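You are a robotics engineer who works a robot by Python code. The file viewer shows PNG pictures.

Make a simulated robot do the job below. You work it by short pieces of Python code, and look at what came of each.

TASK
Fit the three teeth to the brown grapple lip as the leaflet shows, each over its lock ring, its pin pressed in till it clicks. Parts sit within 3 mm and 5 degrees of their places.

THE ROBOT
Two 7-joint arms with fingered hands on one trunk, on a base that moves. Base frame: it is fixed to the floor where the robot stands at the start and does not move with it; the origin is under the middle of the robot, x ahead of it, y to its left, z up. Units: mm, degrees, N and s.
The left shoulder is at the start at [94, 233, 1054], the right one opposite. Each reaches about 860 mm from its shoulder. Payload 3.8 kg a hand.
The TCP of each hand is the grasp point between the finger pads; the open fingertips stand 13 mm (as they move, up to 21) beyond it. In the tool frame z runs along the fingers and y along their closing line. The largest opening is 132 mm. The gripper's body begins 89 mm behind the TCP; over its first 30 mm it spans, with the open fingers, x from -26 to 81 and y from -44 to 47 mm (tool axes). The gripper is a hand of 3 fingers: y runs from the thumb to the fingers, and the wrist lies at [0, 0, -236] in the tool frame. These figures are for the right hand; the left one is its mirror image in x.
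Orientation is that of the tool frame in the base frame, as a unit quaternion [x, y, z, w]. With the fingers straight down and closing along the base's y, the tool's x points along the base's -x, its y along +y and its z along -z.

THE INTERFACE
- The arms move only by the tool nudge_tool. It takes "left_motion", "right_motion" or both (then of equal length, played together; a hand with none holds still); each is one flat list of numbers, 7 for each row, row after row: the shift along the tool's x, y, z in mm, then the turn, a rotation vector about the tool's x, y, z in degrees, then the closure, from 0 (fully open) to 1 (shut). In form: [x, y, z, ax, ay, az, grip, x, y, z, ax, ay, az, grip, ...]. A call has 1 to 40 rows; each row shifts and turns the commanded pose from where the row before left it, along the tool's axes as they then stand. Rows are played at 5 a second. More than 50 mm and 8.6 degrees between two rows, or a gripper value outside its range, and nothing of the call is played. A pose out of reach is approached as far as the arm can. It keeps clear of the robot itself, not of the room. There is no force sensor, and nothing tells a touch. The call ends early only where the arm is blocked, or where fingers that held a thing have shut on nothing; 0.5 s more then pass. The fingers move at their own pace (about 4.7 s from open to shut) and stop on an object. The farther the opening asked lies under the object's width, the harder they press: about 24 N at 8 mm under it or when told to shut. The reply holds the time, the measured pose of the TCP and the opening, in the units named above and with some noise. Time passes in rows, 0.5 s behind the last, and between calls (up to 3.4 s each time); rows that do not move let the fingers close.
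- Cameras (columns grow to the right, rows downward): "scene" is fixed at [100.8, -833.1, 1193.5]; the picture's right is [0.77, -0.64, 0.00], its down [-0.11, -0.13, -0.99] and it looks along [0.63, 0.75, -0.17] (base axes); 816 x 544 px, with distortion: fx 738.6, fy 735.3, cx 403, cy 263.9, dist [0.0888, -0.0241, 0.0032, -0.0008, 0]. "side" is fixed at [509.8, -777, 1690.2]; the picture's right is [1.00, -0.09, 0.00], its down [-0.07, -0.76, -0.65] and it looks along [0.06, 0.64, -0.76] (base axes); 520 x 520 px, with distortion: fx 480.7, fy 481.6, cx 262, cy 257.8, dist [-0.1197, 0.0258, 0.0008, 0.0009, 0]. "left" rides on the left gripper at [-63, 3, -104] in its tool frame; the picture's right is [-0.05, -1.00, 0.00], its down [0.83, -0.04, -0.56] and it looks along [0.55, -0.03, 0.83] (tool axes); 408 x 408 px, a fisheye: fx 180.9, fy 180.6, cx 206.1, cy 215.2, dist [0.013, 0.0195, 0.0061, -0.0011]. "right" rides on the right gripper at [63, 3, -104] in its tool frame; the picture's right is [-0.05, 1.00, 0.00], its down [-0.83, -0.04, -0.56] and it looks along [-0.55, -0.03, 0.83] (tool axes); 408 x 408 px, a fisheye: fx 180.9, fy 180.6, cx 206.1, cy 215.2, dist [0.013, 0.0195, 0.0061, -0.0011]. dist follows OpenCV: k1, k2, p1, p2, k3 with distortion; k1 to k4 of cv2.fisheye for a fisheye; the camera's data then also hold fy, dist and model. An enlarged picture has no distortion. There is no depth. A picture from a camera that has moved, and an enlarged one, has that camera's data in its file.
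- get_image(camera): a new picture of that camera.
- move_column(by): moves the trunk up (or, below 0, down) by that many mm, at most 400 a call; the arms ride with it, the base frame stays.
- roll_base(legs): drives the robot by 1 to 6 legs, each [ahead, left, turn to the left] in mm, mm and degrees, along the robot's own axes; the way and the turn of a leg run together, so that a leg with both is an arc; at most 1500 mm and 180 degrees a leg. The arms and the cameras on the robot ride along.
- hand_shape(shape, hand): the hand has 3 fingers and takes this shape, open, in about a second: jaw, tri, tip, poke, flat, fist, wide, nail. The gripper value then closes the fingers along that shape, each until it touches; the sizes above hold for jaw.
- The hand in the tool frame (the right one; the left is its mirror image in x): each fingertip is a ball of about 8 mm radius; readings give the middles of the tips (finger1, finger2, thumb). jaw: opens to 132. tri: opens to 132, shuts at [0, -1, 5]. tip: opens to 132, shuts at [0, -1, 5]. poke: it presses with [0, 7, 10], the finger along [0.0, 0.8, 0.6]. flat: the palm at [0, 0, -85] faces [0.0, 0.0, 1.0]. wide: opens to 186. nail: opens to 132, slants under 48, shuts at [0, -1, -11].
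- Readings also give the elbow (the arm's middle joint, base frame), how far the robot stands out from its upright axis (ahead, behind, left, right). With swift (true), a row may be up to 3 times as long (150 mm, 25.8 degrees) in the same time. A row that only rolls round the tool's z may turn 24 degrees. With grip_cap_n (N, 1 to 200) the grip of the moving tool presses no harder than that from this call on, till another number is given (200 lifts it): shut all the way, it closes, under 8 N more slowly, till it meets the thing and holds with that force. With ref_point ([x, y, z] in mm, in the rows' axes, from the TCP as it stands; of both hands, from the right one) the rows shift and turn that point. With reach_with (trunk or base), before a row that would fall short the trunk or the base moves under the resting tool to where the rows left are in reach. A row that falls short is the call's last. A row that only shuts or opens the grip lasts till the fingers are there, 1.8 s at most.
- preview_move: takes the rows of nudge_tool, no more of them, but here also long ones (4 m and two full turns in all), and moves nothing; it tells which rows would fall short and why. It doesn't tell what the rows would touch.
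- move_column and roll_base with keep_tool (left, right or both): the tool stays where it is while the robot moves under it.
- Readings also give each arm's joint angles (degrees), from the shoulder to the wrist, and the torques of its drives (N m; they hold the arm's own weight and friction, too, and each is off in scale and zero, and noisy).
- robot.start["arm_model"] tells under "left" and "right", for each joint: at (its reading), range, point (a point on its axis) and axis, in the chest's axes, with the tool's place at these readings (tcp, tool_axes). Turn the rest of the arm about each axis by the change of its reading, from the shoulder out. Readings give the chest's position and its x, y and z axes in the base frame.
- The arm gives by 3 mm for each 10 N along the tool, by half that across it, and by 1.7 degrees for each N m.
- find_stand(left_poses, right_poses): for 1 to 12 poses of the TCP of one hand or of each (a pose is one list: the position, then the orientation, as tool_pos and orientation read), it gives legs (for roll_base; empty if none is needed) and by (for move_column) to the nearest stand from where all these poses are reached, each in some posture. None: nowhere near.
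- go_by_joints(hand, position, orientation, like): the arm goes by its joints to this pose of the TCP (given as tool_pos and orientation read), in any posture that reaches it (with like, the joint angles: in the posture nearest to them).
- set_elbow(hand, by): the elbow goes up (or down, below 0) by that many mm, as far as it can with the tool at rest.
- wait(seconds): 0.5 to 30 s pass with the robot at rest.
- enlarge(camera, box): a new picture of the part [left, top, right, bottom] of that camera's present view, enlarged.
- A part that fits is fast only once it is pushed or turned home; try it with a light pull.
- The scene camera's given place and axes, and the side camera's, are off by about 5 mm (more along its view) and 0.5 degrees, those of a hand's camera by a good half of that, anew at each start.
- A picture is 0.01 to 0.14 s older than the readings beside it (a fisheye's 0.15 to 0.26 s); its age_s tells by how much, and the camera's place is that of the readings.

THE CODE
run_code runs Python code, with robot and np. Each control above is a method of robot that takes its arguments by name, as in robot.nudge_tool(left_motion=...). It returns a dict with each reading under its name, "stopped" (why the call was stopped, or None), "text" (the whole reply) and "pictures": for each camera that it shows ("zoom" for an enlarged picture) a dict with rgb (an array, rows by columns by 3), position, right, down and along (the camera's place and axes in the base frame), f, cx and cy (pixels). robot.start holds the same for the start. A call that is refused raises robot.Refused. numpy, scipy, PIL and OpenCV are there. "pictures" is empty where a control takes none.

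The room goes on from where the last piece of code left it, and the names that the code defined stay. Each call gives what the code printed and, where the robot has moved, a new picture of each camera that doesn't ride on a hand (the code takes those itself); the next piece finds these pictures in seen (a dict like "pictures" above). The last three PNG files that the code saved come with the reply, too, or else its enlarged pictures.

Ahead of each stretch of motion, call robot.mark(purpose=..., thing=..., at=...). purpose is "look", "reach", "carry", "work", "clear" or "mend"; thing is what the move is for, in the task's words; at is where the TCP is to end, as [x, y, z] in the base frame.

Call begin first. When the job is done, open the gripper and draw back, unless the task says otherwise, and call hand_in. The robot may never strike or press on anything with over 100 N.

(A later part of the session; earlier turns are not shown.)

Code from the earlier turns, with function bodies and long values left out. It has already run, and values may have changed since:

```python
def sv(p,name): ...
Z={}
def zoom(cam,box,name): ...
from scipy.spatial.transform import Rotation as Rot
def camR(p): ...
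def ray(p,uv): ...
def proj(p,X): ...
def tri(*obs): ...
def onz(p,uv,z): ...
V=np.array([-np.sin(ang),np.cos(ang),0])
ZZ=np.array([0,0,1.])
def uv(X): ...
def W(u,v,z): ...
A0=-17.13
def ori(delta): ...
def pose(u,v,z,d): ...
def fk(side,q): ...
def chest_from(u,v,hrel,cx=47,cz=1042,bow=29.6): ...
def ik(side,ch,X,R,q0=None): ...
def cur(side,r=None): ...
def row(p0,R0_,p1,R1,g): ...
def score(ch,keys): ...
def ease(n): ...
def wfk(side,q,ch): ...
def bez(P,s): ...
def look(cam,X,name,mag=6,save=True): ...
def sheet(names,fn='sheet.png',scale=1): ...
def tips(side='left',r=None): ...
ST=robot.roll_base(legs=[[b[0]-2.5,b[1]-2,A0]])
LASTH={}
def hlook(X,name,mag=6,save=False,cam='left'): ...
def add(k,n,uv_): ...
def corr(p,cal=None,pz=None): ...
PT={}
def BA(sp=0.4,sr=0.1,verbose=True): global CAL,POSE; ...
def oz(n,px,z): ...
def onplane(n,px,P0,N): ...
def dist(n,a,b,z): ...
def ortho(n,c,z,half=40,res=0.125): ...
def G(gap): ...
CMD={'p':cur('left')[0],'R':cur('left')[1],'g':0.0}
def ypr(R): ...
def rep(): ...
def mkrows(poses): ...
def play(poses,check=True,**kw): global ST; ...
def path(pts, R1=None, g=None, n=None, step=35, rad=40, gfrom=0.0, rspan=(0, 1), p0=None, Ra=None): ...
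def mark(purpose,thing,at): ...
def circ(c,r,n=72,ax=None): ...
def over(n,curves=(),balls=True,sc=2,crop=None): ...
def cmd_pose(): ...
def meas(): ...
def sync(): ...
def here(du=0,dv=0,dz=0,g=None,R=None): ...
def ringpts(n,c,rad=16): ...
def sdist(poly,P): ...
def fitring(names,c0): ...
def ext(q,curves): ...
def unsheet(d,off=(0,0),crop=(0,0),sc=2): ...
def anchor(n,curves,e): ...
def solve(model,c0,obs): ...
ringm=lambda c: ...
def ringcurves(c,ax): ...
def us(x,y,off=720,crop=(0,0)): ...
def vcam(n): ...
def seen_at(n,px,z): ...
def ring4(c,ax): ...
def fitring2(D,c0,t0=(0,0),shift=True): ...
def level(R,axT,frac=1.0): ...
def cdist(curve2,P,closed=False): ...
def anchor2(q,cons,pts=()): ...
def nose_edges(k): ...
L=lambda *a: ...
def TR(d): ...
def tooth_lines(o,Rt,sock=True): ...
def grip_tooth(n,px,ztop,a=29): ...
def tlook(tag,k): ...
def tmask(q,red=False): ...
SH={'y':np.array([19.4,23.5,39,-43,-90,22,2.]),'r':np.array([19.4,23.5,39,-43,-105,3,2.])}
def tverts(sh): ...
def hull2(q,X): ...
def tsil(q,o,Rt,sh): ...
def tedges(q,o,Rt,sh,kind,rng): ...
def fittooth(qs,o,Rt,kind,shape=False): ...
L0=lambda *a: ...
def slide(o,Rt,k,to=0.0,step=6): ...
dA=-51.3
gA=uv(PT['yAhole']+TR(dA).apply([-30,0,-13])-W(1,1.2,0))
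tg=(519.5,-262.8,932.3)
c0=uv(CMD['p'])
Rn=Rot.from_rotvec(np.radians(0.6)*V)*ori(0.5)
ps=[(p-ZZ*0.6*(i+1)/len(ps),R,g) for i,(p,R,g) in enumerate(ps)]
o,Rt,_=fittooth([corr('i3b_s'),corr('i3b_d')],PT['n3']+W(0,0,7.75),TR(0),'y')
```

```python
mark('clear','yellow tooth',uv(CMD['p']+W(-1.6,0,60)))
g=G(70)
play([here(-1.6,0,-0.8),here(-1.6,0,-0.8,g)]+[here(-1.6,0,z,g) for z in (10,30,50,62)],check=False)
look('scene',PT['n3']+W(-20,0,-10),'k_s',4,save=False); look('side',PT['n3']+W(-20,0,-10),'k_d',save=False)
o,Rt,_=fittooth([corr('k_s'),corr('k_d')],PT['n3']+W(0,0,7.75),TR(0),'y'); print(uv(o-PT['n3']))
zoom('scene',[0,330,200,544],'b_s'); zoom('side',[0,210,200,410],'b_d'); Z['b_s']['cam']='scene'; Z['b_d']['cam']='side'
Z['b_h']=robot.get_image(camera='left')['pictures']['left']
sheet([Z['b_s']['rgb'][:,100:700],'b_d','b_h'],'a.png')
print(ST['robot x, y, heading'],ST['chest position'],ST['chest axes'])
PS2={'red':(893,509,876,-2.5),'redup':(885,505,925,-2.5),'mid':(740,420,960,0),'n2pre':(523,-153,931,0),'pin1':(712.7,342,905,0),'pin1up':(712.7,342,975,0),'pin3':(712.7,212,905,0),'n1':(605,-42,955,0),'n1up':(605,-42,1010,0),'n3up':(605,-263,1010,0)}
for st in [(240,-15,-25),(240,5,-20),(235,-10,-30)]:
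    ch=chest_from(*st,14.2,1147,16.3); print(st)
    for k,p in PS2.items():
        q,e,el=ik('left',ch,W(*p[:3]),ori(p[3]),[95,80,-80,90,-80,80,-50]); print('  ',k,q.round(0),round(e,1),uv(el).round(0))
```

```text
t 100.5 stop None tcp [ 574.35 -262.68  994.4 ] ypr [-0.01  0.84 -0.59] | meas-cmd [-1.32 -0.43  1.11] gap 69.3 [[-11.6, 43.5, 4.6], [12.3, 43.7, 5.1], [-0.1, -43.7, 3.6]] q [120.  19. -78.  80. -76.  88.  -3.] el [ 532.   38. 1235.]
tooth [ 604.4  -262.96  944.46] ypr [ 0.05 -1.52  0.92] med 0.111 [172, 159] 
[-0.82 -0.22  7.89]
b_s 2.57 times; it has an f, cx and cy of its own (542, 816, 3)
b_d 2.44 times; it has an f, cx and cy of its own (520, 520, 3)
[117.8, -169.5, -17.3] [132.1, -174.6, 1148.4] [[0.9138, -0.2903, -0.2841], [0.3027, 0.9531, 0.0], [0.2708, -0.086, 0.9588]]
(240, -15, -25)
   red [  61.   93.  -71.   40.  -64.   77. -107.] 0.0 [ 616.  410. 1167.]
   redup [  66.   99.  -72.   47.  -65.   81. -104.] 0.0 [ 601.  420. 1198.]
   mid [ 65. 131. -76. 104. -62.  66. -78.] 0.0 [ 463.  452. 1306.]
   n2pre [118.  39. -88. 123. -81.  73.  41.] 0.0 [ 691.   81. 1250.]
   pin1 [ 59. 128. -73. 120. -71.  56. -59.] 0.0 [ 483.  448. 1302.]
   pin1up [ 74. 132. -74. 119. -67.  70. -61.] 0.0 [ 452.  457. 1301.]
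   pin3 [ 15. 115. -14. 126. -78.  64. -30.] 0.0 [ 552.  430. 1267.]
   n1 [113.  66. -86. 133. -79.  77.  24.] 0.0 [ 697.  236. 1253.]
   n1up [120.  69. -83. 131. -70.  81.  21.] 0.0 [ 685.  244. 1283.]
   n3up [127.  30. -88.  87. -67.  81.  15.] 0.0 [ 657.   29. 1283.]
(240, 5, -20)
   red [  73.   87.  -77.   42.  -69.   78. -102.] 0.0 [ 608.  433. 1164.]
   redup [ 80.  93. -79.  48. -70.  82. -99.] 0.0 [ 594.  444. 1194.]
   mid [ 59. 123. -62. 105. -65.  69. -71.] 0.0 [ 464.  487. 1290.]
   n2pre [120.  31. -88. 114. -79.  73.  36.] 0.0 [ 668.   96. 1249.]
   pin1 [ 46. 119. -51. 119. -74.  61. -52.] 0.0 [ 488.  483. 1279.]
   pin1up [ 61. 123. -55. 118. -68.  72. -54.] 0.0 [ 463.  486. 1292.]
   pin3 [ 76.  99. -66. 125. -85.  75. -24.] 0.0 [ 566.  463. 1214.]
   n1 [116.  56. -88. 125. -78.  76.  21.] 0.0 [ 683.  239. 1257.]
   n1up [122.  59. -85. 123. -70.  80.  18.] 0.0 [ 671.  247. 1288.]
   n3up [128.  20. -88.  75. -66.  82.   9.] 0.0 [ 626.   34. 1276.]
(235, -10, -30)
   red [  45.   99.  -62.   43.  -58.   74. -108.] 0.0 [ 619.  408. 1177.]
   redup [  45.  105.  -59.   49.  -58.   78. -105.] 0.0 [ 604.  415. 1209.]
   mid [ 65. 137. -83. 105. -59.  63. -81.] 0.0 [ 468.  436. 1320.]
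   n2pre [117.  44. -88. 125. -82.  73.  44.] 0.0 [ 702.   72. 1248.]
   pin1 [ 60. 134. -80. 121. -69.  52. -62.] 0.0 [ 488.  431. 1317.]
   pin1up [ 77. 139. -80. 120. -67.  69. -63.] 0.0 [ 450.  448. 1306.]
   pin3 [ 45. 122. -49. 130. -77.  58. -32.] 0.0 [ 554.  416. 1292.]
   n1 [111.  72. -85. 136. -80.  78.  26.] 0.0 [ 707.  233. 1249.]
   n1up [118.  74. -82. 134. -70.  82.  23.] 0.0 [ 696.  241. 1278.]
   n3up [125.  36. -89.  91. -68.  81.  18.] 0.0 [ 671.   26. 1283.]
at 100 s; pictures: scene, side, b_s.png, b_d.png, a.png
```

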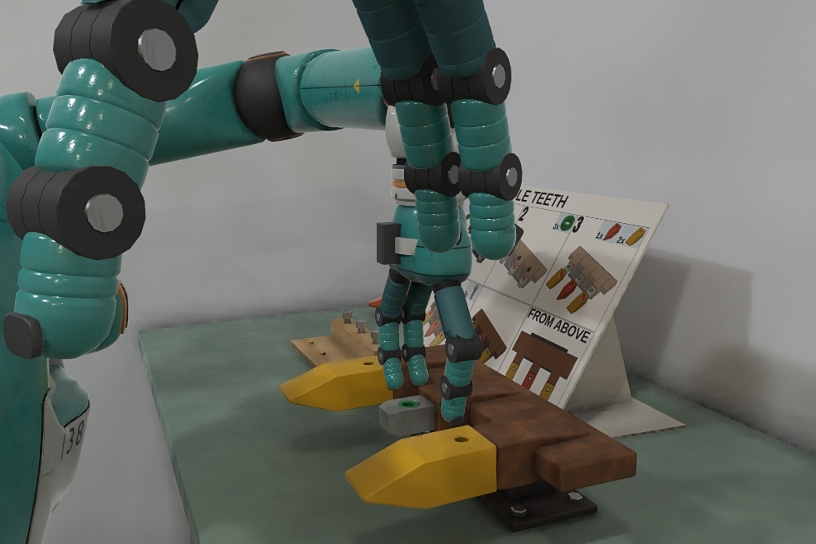

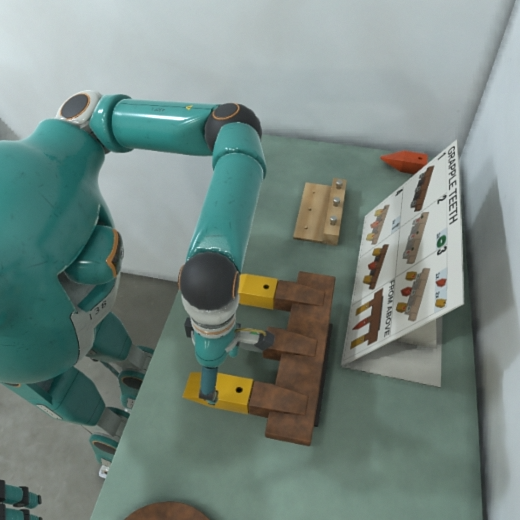

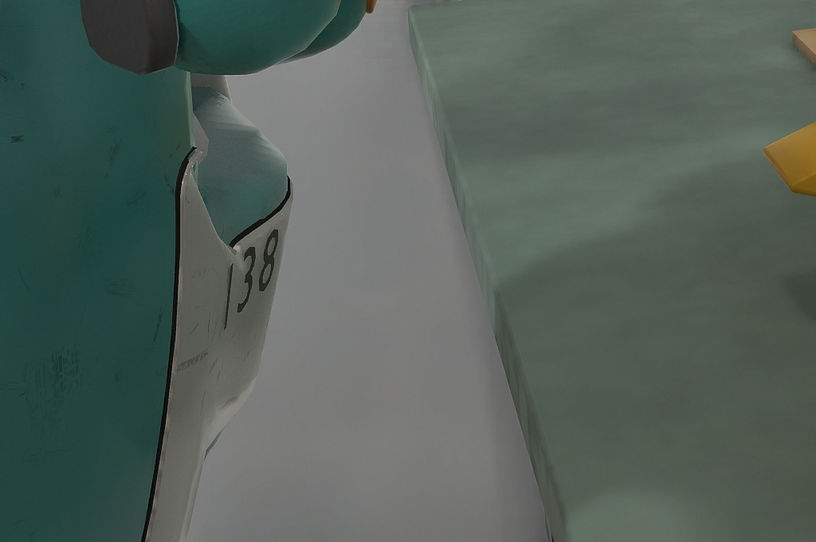

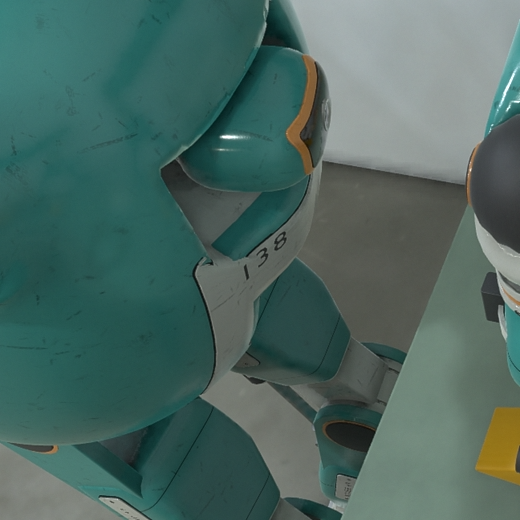

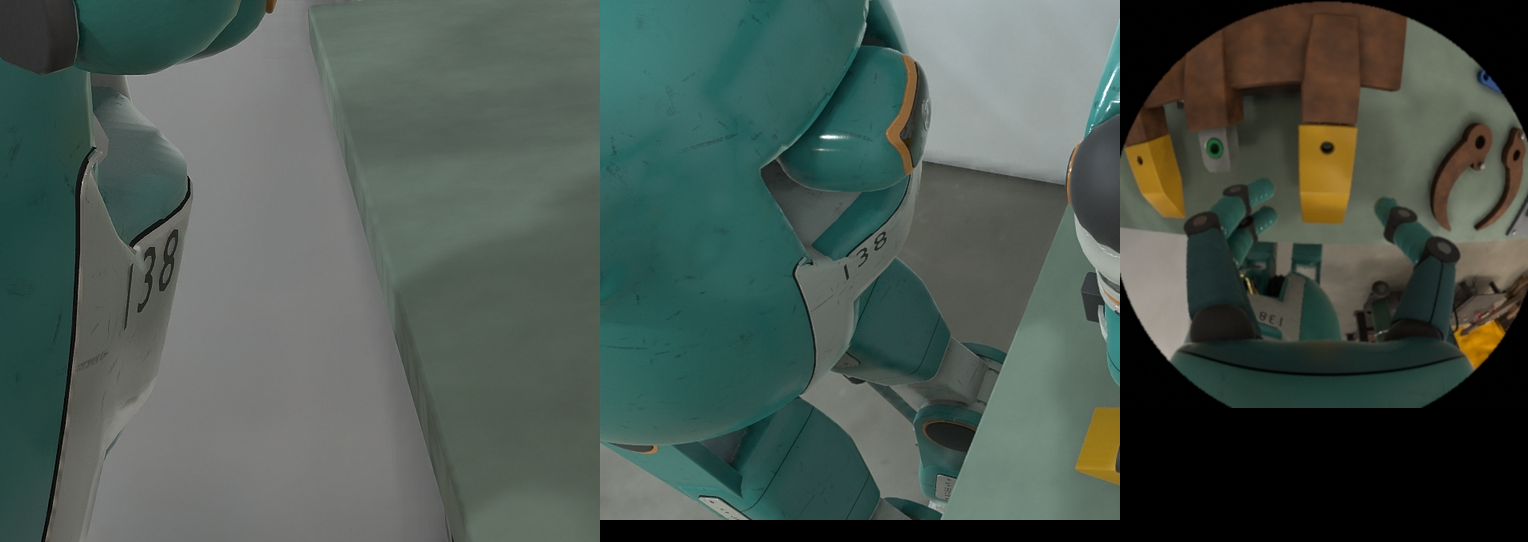

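```python
print(uv(tri((corr('b_s'),(247,278)),(corr('b_d'),(262,255)))[0]))
x,y,h=ST['robot x, y, heading']; tgt=W(240,-12,0); th=np.radians(A0-24-h)
d=Rot.from_euler('z',-h,degrees=True).apply(tgt-[x,y,0])[:2]
Vm=np.array([[np.sin(th),-(1-np.cos(th))],[1-np.cos(th),np.sin(th)]])/th
leg=np.linalg.solve(Vm,d); print(d,leg)
robot.mark(purpose='reach',thing='red tooth',at=[float(v) for v in tgt+Rot.from_rotvec(th*ZZ).apply(CMD['p']-[x,y,0])])
ST=robot.roll_base(legs=[[float(leg[0]),float(leg[1]),float(np.degrees(th))]]); print(ST['text'])
x,y,h=ST['robot x, y, heading']; print(uv(np.array([x,y,0])),h-A0)
pc,Rc=cmd_pose(); CMD['p']=pc; CMD['R']=Rc; rep(); print(ypr(Rc))
```

```text
[ 312.77 -175.27  963.56]
[ 77.16 115.51] [ 52.02 129.89]
t: 102.6
left_tool_pos: [446.6, -455.3, 993.1]
left_orientation: [0.352, 0.936, -0.002, -0.009]
left_finger_gap: 69.3
left_shape: jaw
left_fingertips: [[-11.6, 43.5, 4.6], [12.3, 43.7, 5.1], [-0.1, -43.7, 3.6]]
left_joint angles: [119.8, 18.9, -77.8, 80.2, -76.1, 87.5, -3.1]
left_joint torques: [14.98, 7.92, 6.1, -1.12, 0.06, -0.13, 0.01]
left_elbow: [610.3, -206.9, 1233.1]
right_tool_pos: [102.5, -574.5, 1165.8]
right_orientation: [0.775, 0.632, 0.002, -0.001]
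right_finger_gap: 131.8
right_shape: jaw
right_fingertips: [[12.0, 73.7, 4.8], [-11.9, 73.8, 4.7], [0.0, -75.1, 4.3]]
right_joint angles: [96.0, 132.9, -49.9, 118.3, 127.5, -110.1, -10.0]
right_joint torques: [0.02, 2.51, 4.49, -2.7, -0.12, -0.08, -0.06]
right_elbow: [-143.8, -453.5, 1280.6]
trunk travel left (down, up): [-444.0, 38.0]
robot x, y, heading: [228.4, -85.4, -41.8]
stands out: [499.0, 280.0, 306.0, 596.0]
chest position: [237.5, -92.0, 1148.2]
chest axes: [[0.7157, -0.638, -0.284], [0.6654, 0.7465, -0.0002], [0.2122, -0.1888, 0.9588]]
[243.42 -14.34   0.  ] -24.669999999999998
t 102.6 stop None tcp [ 560.89 -303.56  993.1 ] ypr [-24.09   0.88  -0.58] | meas-cmd [0.02 1.55 0.14] gap 69.3 [[-11.6, 43.5, 4.6], [12.3, 43.7, 5.1], [-0.1, -43.7, 3.6]] q [120.  19. -78.  80. -76.  88.  -3.] el [ 644.  -18. 1233.]
[-24.13   0.79  -0.53]
at 103 s; pictures: scene, side
```

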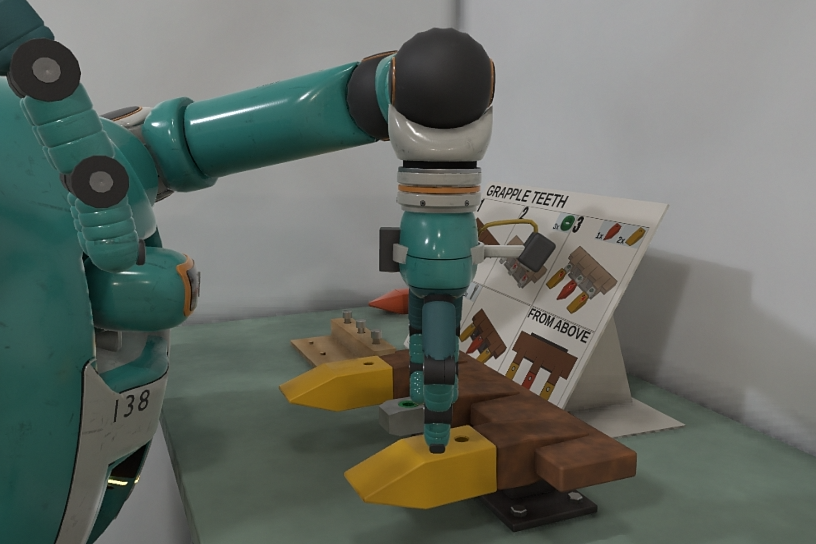

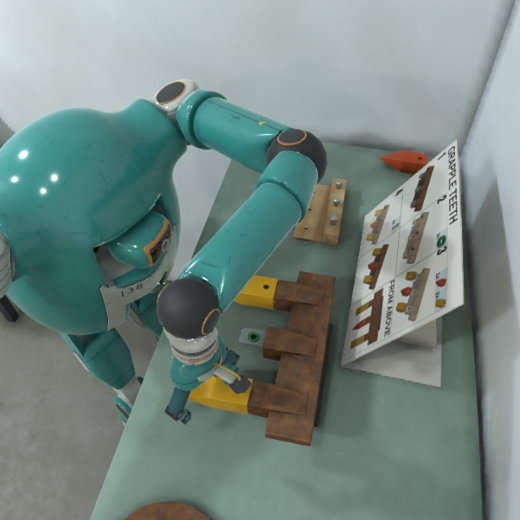

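```python
SH['r']=np.array([19.3,23.75,39.5,-43.5,-106,2.5,2.])
oR,RtR,_=fittooth([corr('s_red'),corr('d_red')],PT['rhole'],TR(-2.5),'r')
dR=-2.5; gR=uv(PT['rhole']+TR(dR).apply([-26,0,-13])-W(0.5,1.0,0)); print(gR)
mark('reach','red tooth',gR)
play(path([(665,-50,997),(730,220,990),(790,420,975),(gR[0],gR[1],955),(gR[0],gR[1],912)],ori(dR),G(65),step=33,rad=90))
hlook(PT['rhole']+TR(dR).apply([-14,0,-5]),'tR_h',2.2); Z['f']=LASTH['p']
sheet([over('tR_h',tooth_lines(PT['rhole'],TR(dR)),False),'f'],'a.png')
```

```text
tooth [920.2  515.03 883.9 ] ypr [0.98 2.36 1.19] med 0.095 [33, 81] 
[892.91 507.82 875.92]
t 109.0 stop None tcp [893.16 508.11 912.2 ] ypr [-2.68  0.21 -0.15] | meas-cmd [0.25 0.29 0.2 ] gap 64.7 [[-12.0, 40.6, 4.8], [13.0, 40.3, 5.3], [0.2, -40.6, 4.2]] q [  78.   96.  -90.   42.  -58.   78. -108.] el [ 614.  410. 1199.]
at 109 s; pictures: scene, side, a.png
```

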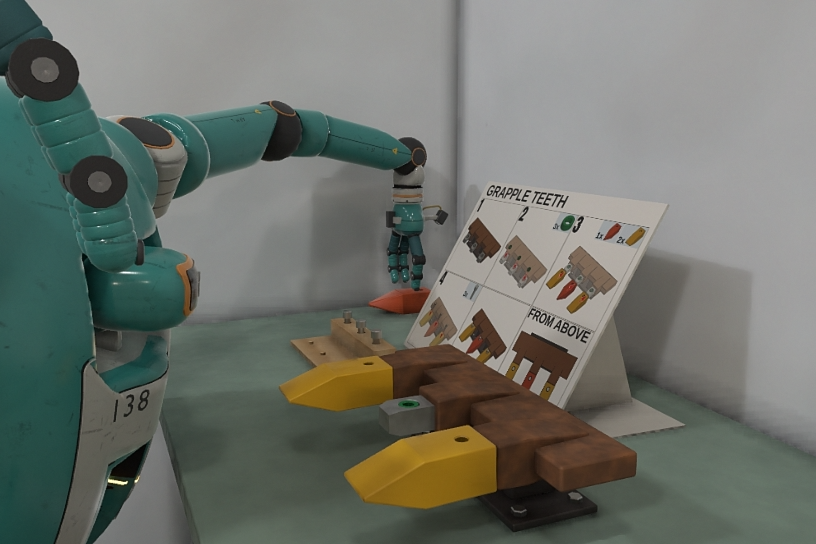

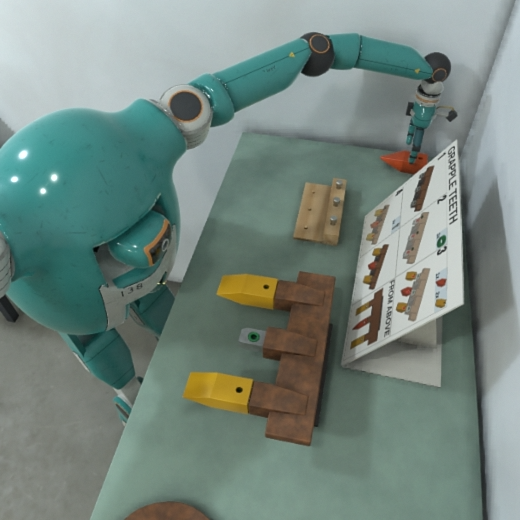

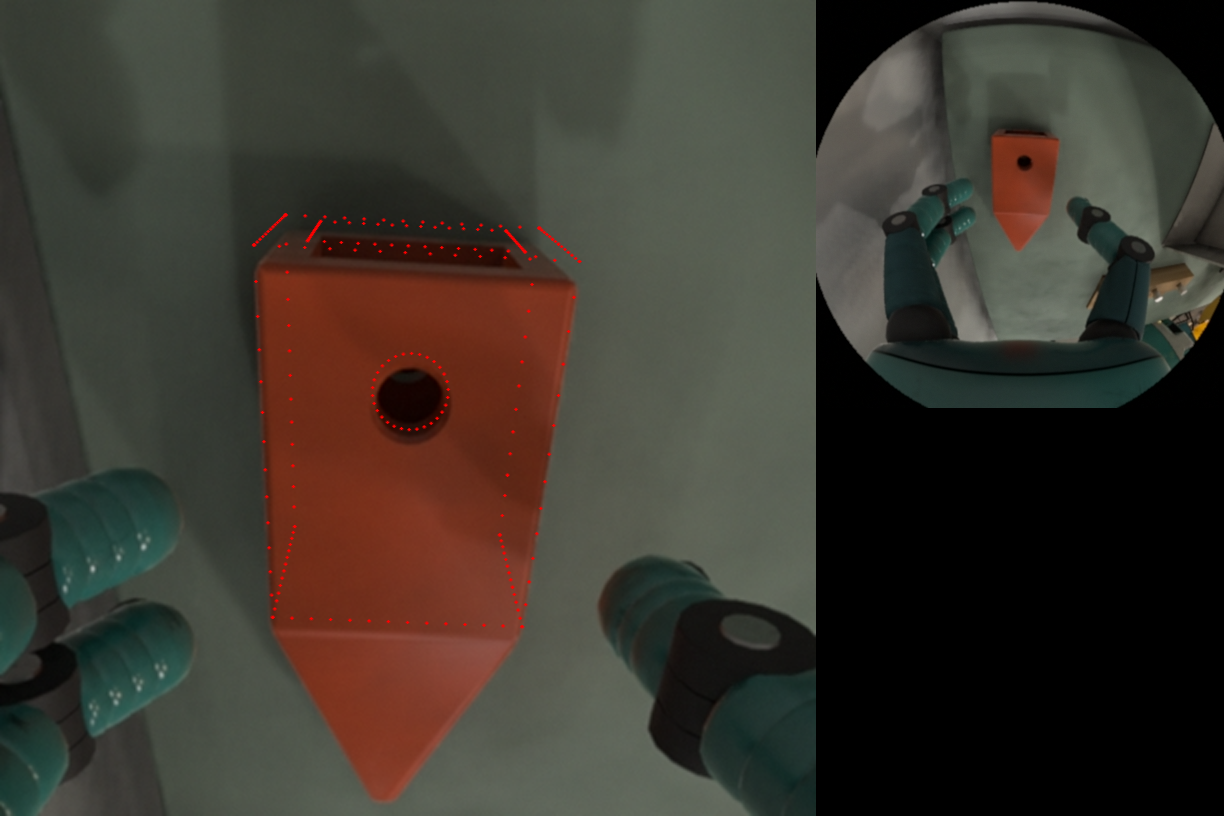

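```python
x=seen_at('tR_h',us(411,404,0),889.4); print('tip',TR(dR).inv().apply(seen_at('tR_h',us(383,802,0),871)-x))
grip_tooth('tR_h',us(411,404,0),889.4,27)
fs=dict(seen['scene'],cam='scene'); fd=dict(seen['side'],cam='side')
for a,b in [((198,283),(167,247)),((130,407),(128,291))]:
    X,e=tri((corr(fs),a),(corr(fd),b)); print(uv(X),e)
for px in [(169,345),(166,390),(155,440),(140,485)]:
    print([uv(onplane(fs,px,W(0,v,0),V)).round(0) for v in (-100,0,60)])
```

```text
tip [-106.36    0.92  -18.4 ]
hole in tool [-23.98  -1.96  22.6 ]
[-3.1  -1.82  0.  ]
t 111.6 stop None tcp [888.55 507.11 875.7 ] ypr [-2.79  0.23 -0.04] | meas-cmd [-1.25  1.11 -0.7 ] gap 42.9 [[-12.8, 29.9, 5.4], [11.2, 30.2, 4.8], [0.6, -29.0, 3.7]] q [  77.   94.  -96.   44.  -53.   72. -108.] el [ 617.  406. 1188.]
[ 427.54  -72.88 1055.03] [2.68, 2.68]
[ 356.26 -123.92  965.13] [2.04, 2.04]
[array([ 394., -100., 1008.]), array([403.,   0., 979.]), array([409.,  60., 963.])]
[array([ 389., -100.,  966.]), array([398.,   0., 932.]), array([403.,  60., 911.])]
[array([ 378., -100.,  921.]), array([385.,   0., 880.]), array([389.,  60., 855.])]
[array([ 363., -100.,  881.]), array([368.,   0., 834.]), array([371.,  60., 806.])]
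at 112 s; pictures: scene, side
```

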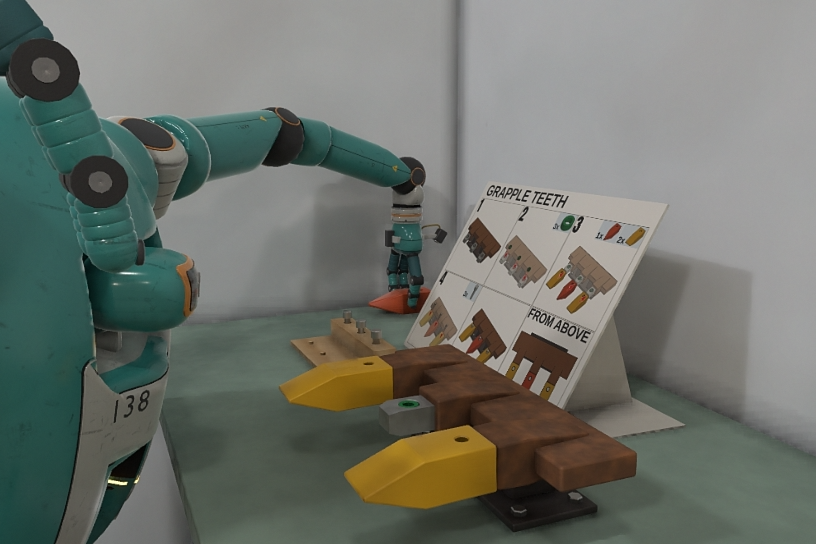

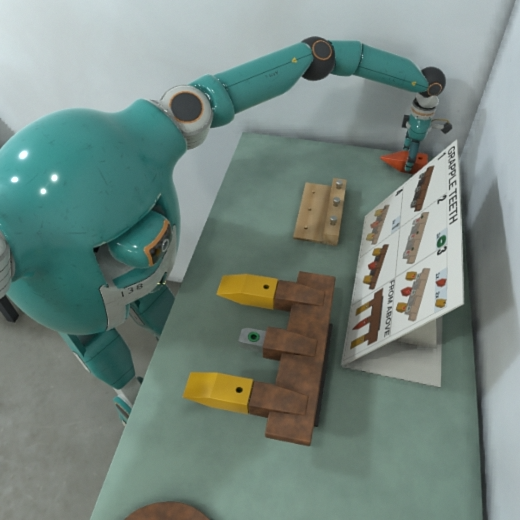

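```python
tg=(522,-152.8,932.3); c0=uv(CMD['p'])
mark('carry','red tooth',tg)
Rn=Rot.from_rotvec(np.radians(1.0)*V)*ori(0.2)
play(path([(c0[0],c0[1],925),(770,400,968),(700,200,1000),(635,-40,1004),(570,-150,1002),(518,tg[1],990),(519,tg[1],945),tg],Rn,n=38,rad=45,rspan=(0.06,0.8)))
tlook('i2','n2')
o,Rt,_=fittooth([corr('i2_s'),corr('i2_d')],CMD['p']+W(27,0,12),TR(0),'r'); print('mouth - nose axis',uv(o+Rt.apply([19.3,0,-19.75])-(PT['n2']-12*ZZ)))
sheet([over('i2_s',tooth_lines(o,Rt),False,sc=1,crop=(20,0,740,542)),over('i2_d',tooth_lines(o,Rt),False,sc=1,crop=(60,0,500,520)),'i2_h'],'a.png')
```

```text
t 120.1 stop None tcp [ 521.85 -151.1   931.6 ] ypr [ 0.33  0.92 -0.02] | meas-cmd [-0.15  1.7  -0.7 ] gap 42.9 [[-12.8, 29.9, 5.4], [11.2, 30.2, 4.8], [0.6, -29.0, 3.7]] q [111.  38. -80. 122. -84.  81.  42.] el [ 700.   90. 1210.]
tooth [ 548.74 -149.68  944.7 ] ypr [ 0.14 -1.12 -0.07] med 0.094 [140, 105] 
mouth - nose axis [-36.82   2.9    0.84]
at 120 s; pictures: scene, side, a.png
```

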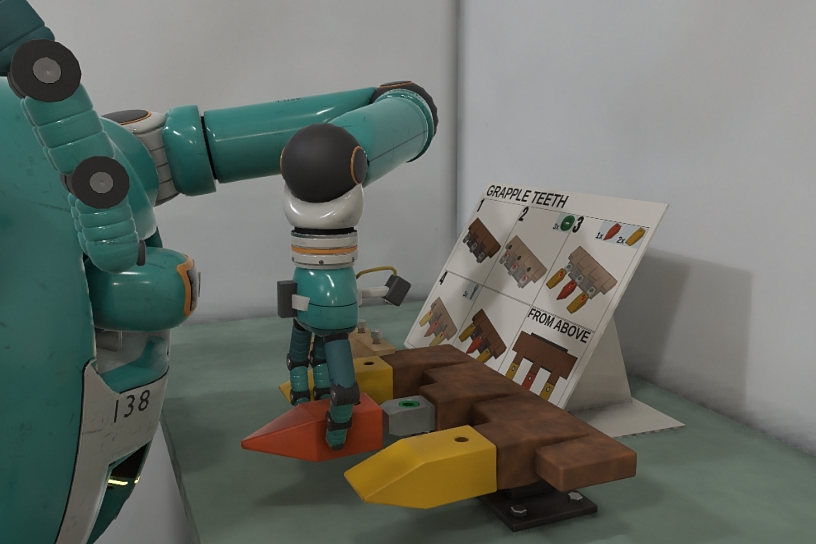

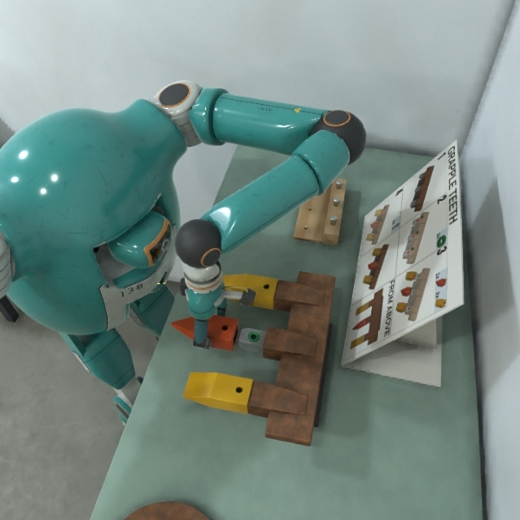

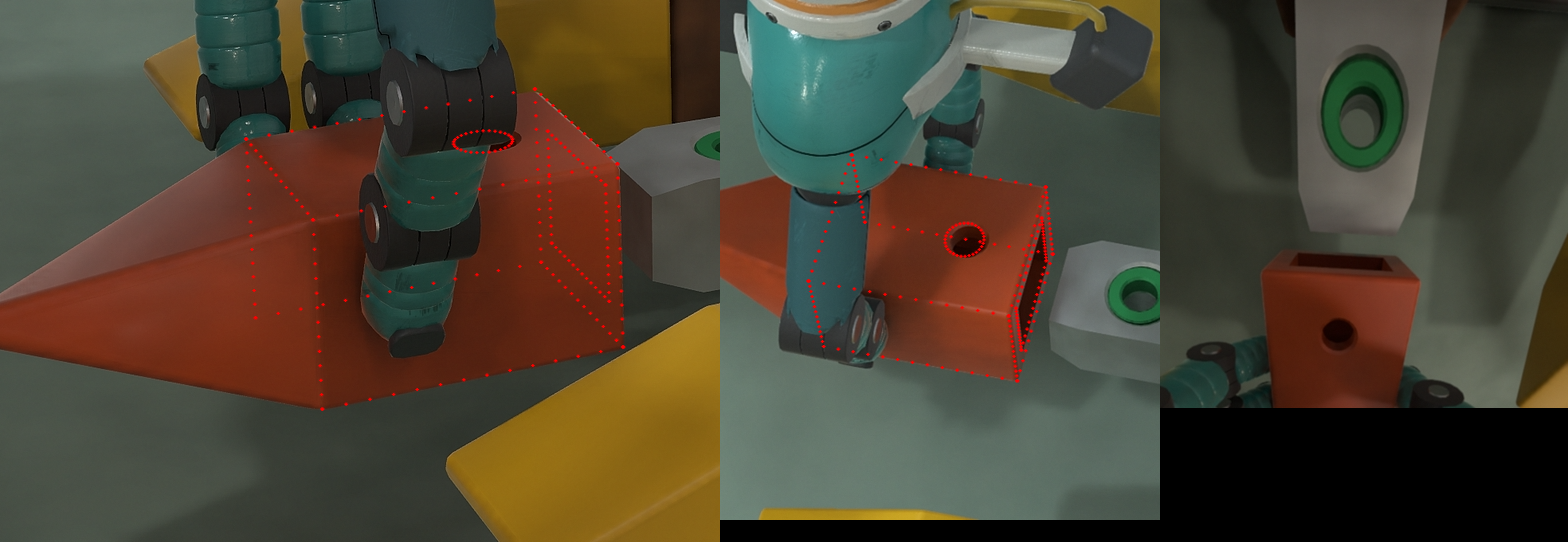

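```python
eL,eR,eC=nose_edges('n2'); n=PT['n2']
sheet([over('i2_h',list(nose_edges('n2')),False)],'b.png')
H=lambda *a:[(x-1160,y) for x,y in a]
qh=anchor2(corr('i2_h'),[(eC,H((1365,44),(1318,110),(1409,112),(1361,172)))],[(n+W(-26.1,13.1,-2.8),H((1310,231))[0]),(n+W(-26.1,-13.1,-2.8),H((1398,234))[0])])
for a3,w3,h3 in [(-106,2.5,2),(-108,2.5,2),(-107,3,2.5),(-109,2.5,2.5)]:
    SH['r']=np.array([19.3,23.75,39.5,-43.5,a3,w3,h3])
    o,Rt,_=fittooth([corr('i2_s'),corr('i2_d'),qh],CMD['p']+W(27,2,12),TR(0),'r'); print('mouth - nose axis',uv(o+Rt.apply([19.3,0,-19.75])-(PT['n2']-12*ZZ)))
print(uv(tri((corr('i2_d'),(968-720+60,240)),(qh,(1338-1160,336)))[0]))
```

```text
cam shift [-1.   -0.06  2.08] res [-0.39 -0.13 -0.73  0.67  0.92 -0.53 -1.69  2.01]
tooth [ 548.78 -149.37  944.48] ypr [ 0.23 -1.02 -0.45] med 0.094 [138, 104, 42] 
mouth - nose axis [-36.82   3.1    0.58]
tooth [ 549.64 -149.47  944.46] ypr [ 0.26 -0.84 -0.11] med 0.054 [140, 103, 40] 
mouth - nose axis [-36.02   3.14   0.5 ]
tooth [ 550.03 -149.46  944.46] ypr [ 0.27 -0.82 -0.1 ] med 0.082 [126, 103, 40] 
mouth - nose axis [-35.64   3.15   0.49]
tooth [ 550.34 -149.56  944.4 ] ypr [ 0.46 -0.52  0.38] med 0.114 [128, 99, 42] 
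mouth - nose axis [-35.43   3.28   0.33]
[ 549.9  -149.37  944.06]
at 120 s; pictures: b.png
```

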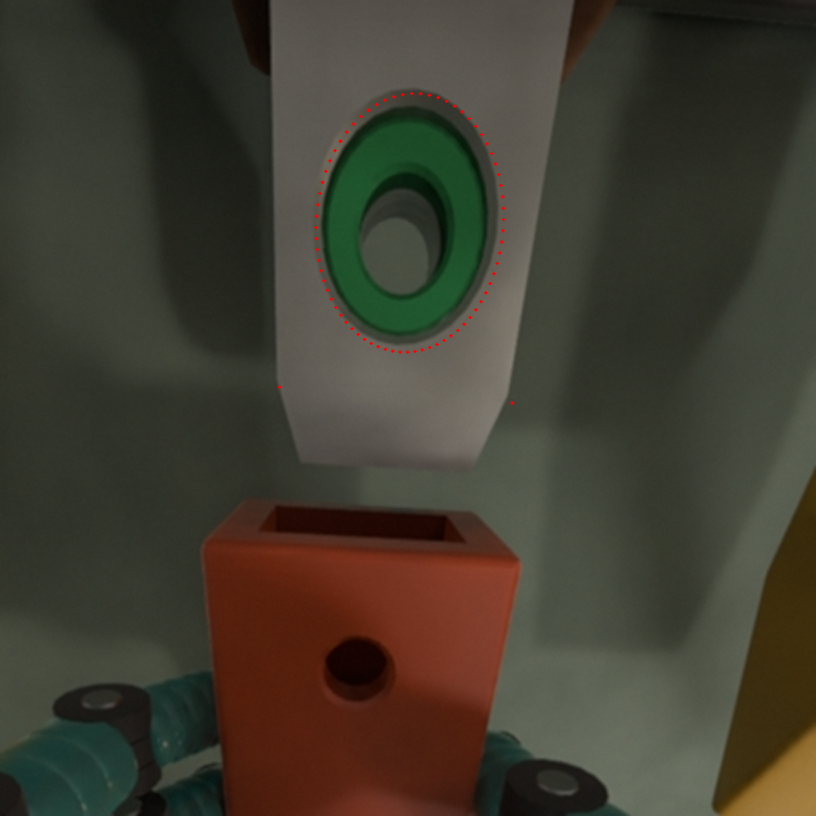

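```python
SH['r']=np.array([19.3,23.75,39.5,-43.5,-108,2.5,2])
o,Rt,_=fittooth([corr('i2_s'),corr('i2_d'),qh],CMD['p']+W(27,2,12),TR(0),'r')
ps=slide(o,Rt,'n2',2.6); ps=[(p-ZZ*0.6*(i+1)/len(ps),R,g) for i,(p,R,g) in enumerate(ps)]
mark('work','red tooth',uv(ps[-1][0])); play(ps)
tlook('i2b','n2'); hlook(PT['n2']+8*ZZ,'i2b_hh',4)
o,Rt,_=fittooth([corr('i2b_s'),corr('i2b_d')],PT['n2']+W(0,0,7.75),TR(0),'r'); print(uv(o-PT['n2'])); print(ST['left_joint torques'])
sheet(['i2b_s','i2b_hh'],'a.png')
```

```text
tooth [ 549.64 -149.47  944.46] ypr [ 0.26 -0.84 -0.11] med 0.054 [140, 103, 40] 
t 122.6 stop None tcp [ 577.64 -154.52  931.3 ] ypr [-0.01  1.96 -0.06] | meas-cmd [-2.38  1.22 -0.58] gap 42.9 [[-12.8, 29.9, 5.4], [11.2, 30.2, 4.8], [0.6, -29.0, 3.7]] q [108.  43. -80. 115. -83.  82.  30.] el [ 708.  116. 1207.]
tooth [ 605.26 -153.12  945.  ] ypr [-0.17 -0.42 -0.34] med 0.056 [65, 81] 
[ 0.01 -0.57  8.51]
[17.68, 8.69, 8.97, -2.63, -1.14, 0.21, -0.04]
at 123 s; pictures: scene, side, a.png
```

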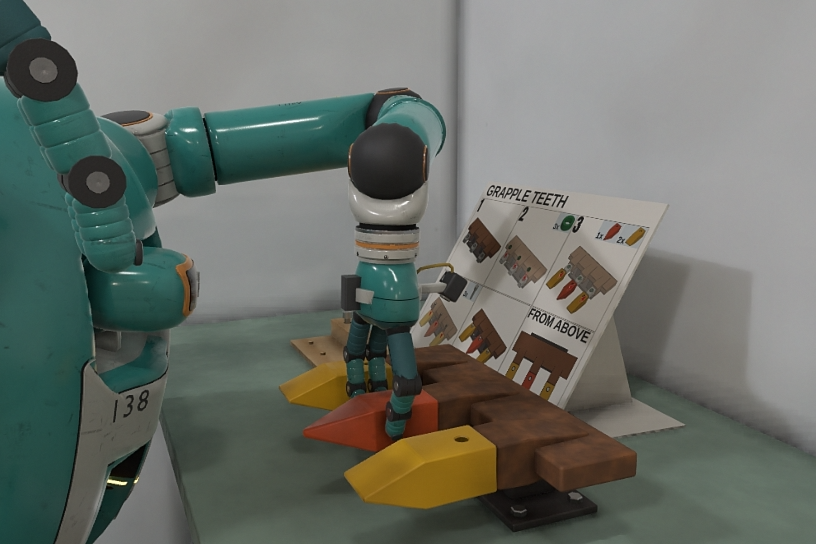

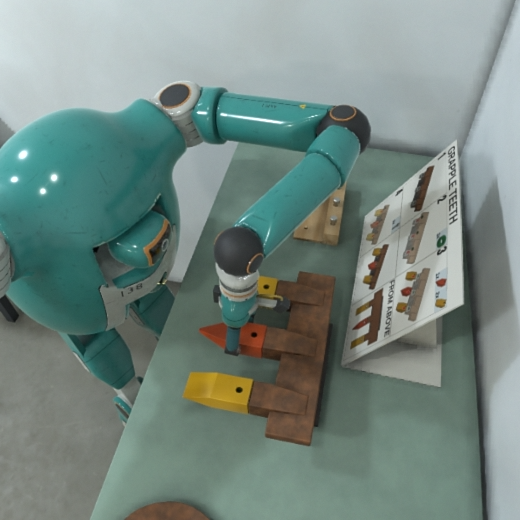

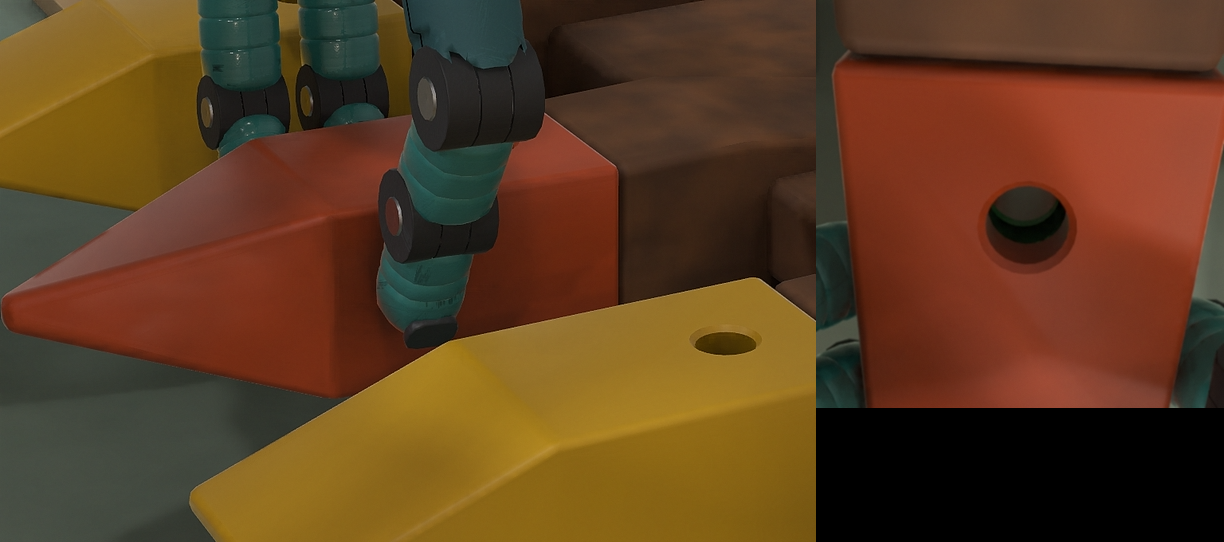

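```python
mark('clear','red tooth',uv(CMD['p']+W(-1,0.3,-1.5)))
play([here(-1.0,0.3,-1.5),here(-1.0,0.3,-1.5,G(66))],check=False)
def to_pin(k,zup,gfrom=0.2):
    tg=uv(PT[k]-W(0.5,2.3+1.5,0)); c0=uv(CMD['p']); mark('reach','pin',(tg[0],tg[1],905))
    play(path([(c0[0],c0[1],zup),(670,0,max(zup,990)),(tg[0],tg[1],975),(tg[0],tg[1],931)],ori(0),G(34),step=28,rad=36,gfrom=gfrom)+[(W(tg[0],tg[1],926),ori(0),G(34))])
    hlook(PT[k],k+'_h',4); look('scene',PT[k]+10*ZZ,k+'_s',save=False); cv=[circ(PT[k],7.2)]
    sheet([over(k+'_s',cv,False,crop=(230,110,590,430)),over(k+'_h',cv,False)],'a.png')
to_pin('pin3',1000)
TP={}
def check_teeth():
    for k,kind in (('n1','y'),('n2','r'),('n3','y')):
        look('scene',PT[k]+W(-35,0,-10),'k_s',4 if k=='n3' else 4.5,save=False); look('side',PT[k]+W(-35,0,-10),'k_d',save=False)
        o,Rt,_=fittooth([corr('k_s'),corr('k_d')],PT[k]+W(0,0,7.75),TR(0),kind); print(k,uv(o-PT[k])); TP[k]=(o,Rt)
check_teeth()
```

```text
t 124.0 stop None tcp [ 580.41 -155.02  929.7 ] ypr [-0.01  1.83 -0.16] | meas-cmd [ 1.39  0.41 -0.68] gap 65.0 [[-11.7, 40.7, 4.5], [12.3, 40.1, 5.0], [0.5, -42.4, 3.6]] q [108.  43. -80. 115. -83.  82.  30.] el [ 707.  117. 1204.]
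t 128.1 stop None tcp [712.95 209.07 926.1 ] ypr [-0.01 -0.08  0.24] | meas-cmd [0.73 0.49 0.1 ] gap 34.9 [[-11.3, 25.1, 5.3], [12.5, 24.9, 5.0], [0.0, -25.5, 4.4]] q [ 85. 112. -78. 129. -81.  72. -29.] el [ 549.  445. 1248.]
tooth [605.12 -42.65 944.06] ypr [ 0.01 -0.57  0.76] med 0.116 [129, 159] 
n1 [-0.11 -0.26  7.59]
tooth [ 605.14 -153.09  944.35] ypr [-0.26 -0.53 -0.35] med 0.089 [102, 127] 
n2 [-0.11 -0.54  7.85]
tooth [ 604.28 -262.74  944.44] ypr [ 0.07 -1.55  0.67] med 0.119 [191, 179] 
n3 [-0.93 -0.    7.87]
at 128 s; pictures: scene, side, a.png
```

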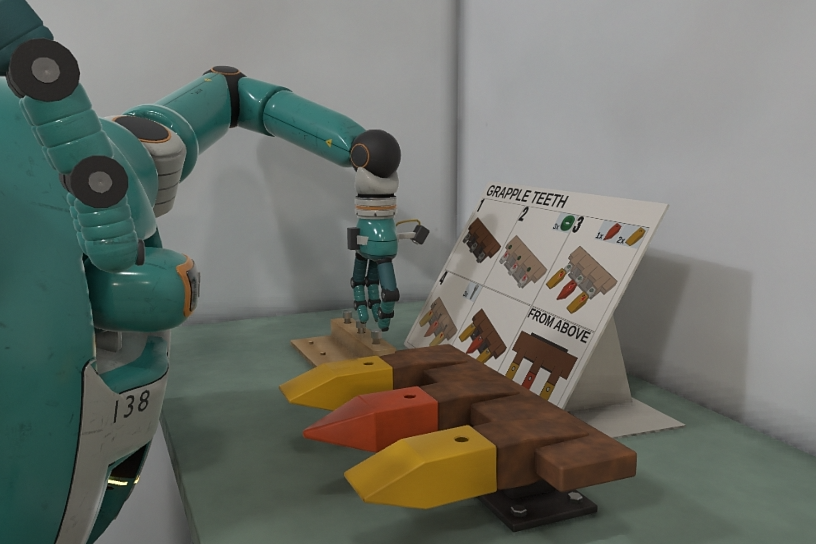

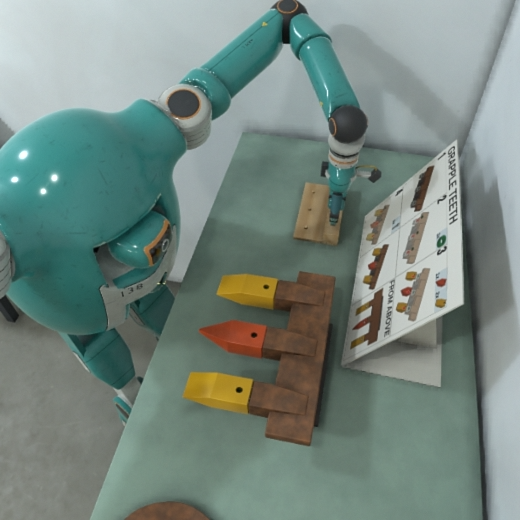

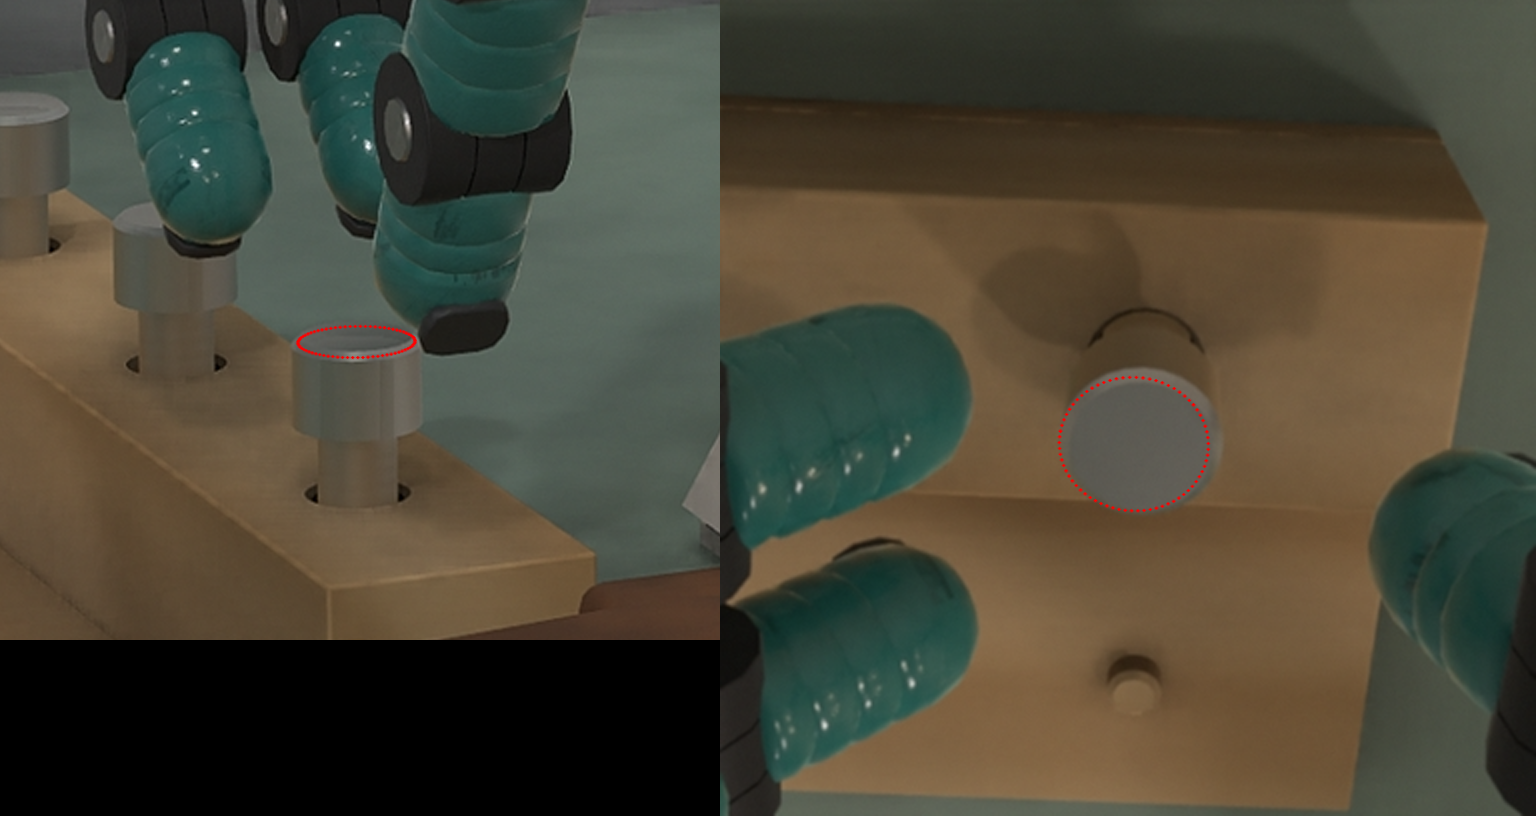

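```python
def grip_pin(k,px,z=904.5,cap=10):
    x=seen_at(k+'_h',px,905.1); t=CMD['R'].inv().apply(x-CMD['p']); print('pin in tool',t)
    d=uv(CMD['R'].apply([t[0],t[1]-2.3,0])); print(d); assert np.abs(d[:2]).max()<4
    dz=z-CMD['p'][2]
    play([here(d[0],d[1],dz*s) for s in (0.25,0.6,0.88,1)]+[here(d[0],d[1],dz,1.0)],check=False,grip_cap_n=cap)
grip_pin('pin3',us(1140,446))
hlook(PT['pin3'],'q3_h',4); look('scene',PT['pin3'],'q3_s',save=False)
sheet([over('q3_s',[],False,crop=(230,110,590,430)),over('q3_h',[],False)],'a.png')
```

```text
pin in tool [ 0.73  2.81 20.9 ]
[-0.73  0.51  0.  ]
t 131.1 stop None tcp [711.55 208.85 905.9 ] ypr [-0.01 -0.08  0.24] | meas-cmd [ 0.06 -0.24  1.4 ] gap 8.4 [[-12.8, 10.6, 5.6], [11.4, 10.4, 4.7], [0.5, -13.1, 2.3]] q [ 82. 110. -79. 129. -84.  69. -28.] el [ 554.  442. 1248.]
at 131 s; pictures: scene, side, a.png
```

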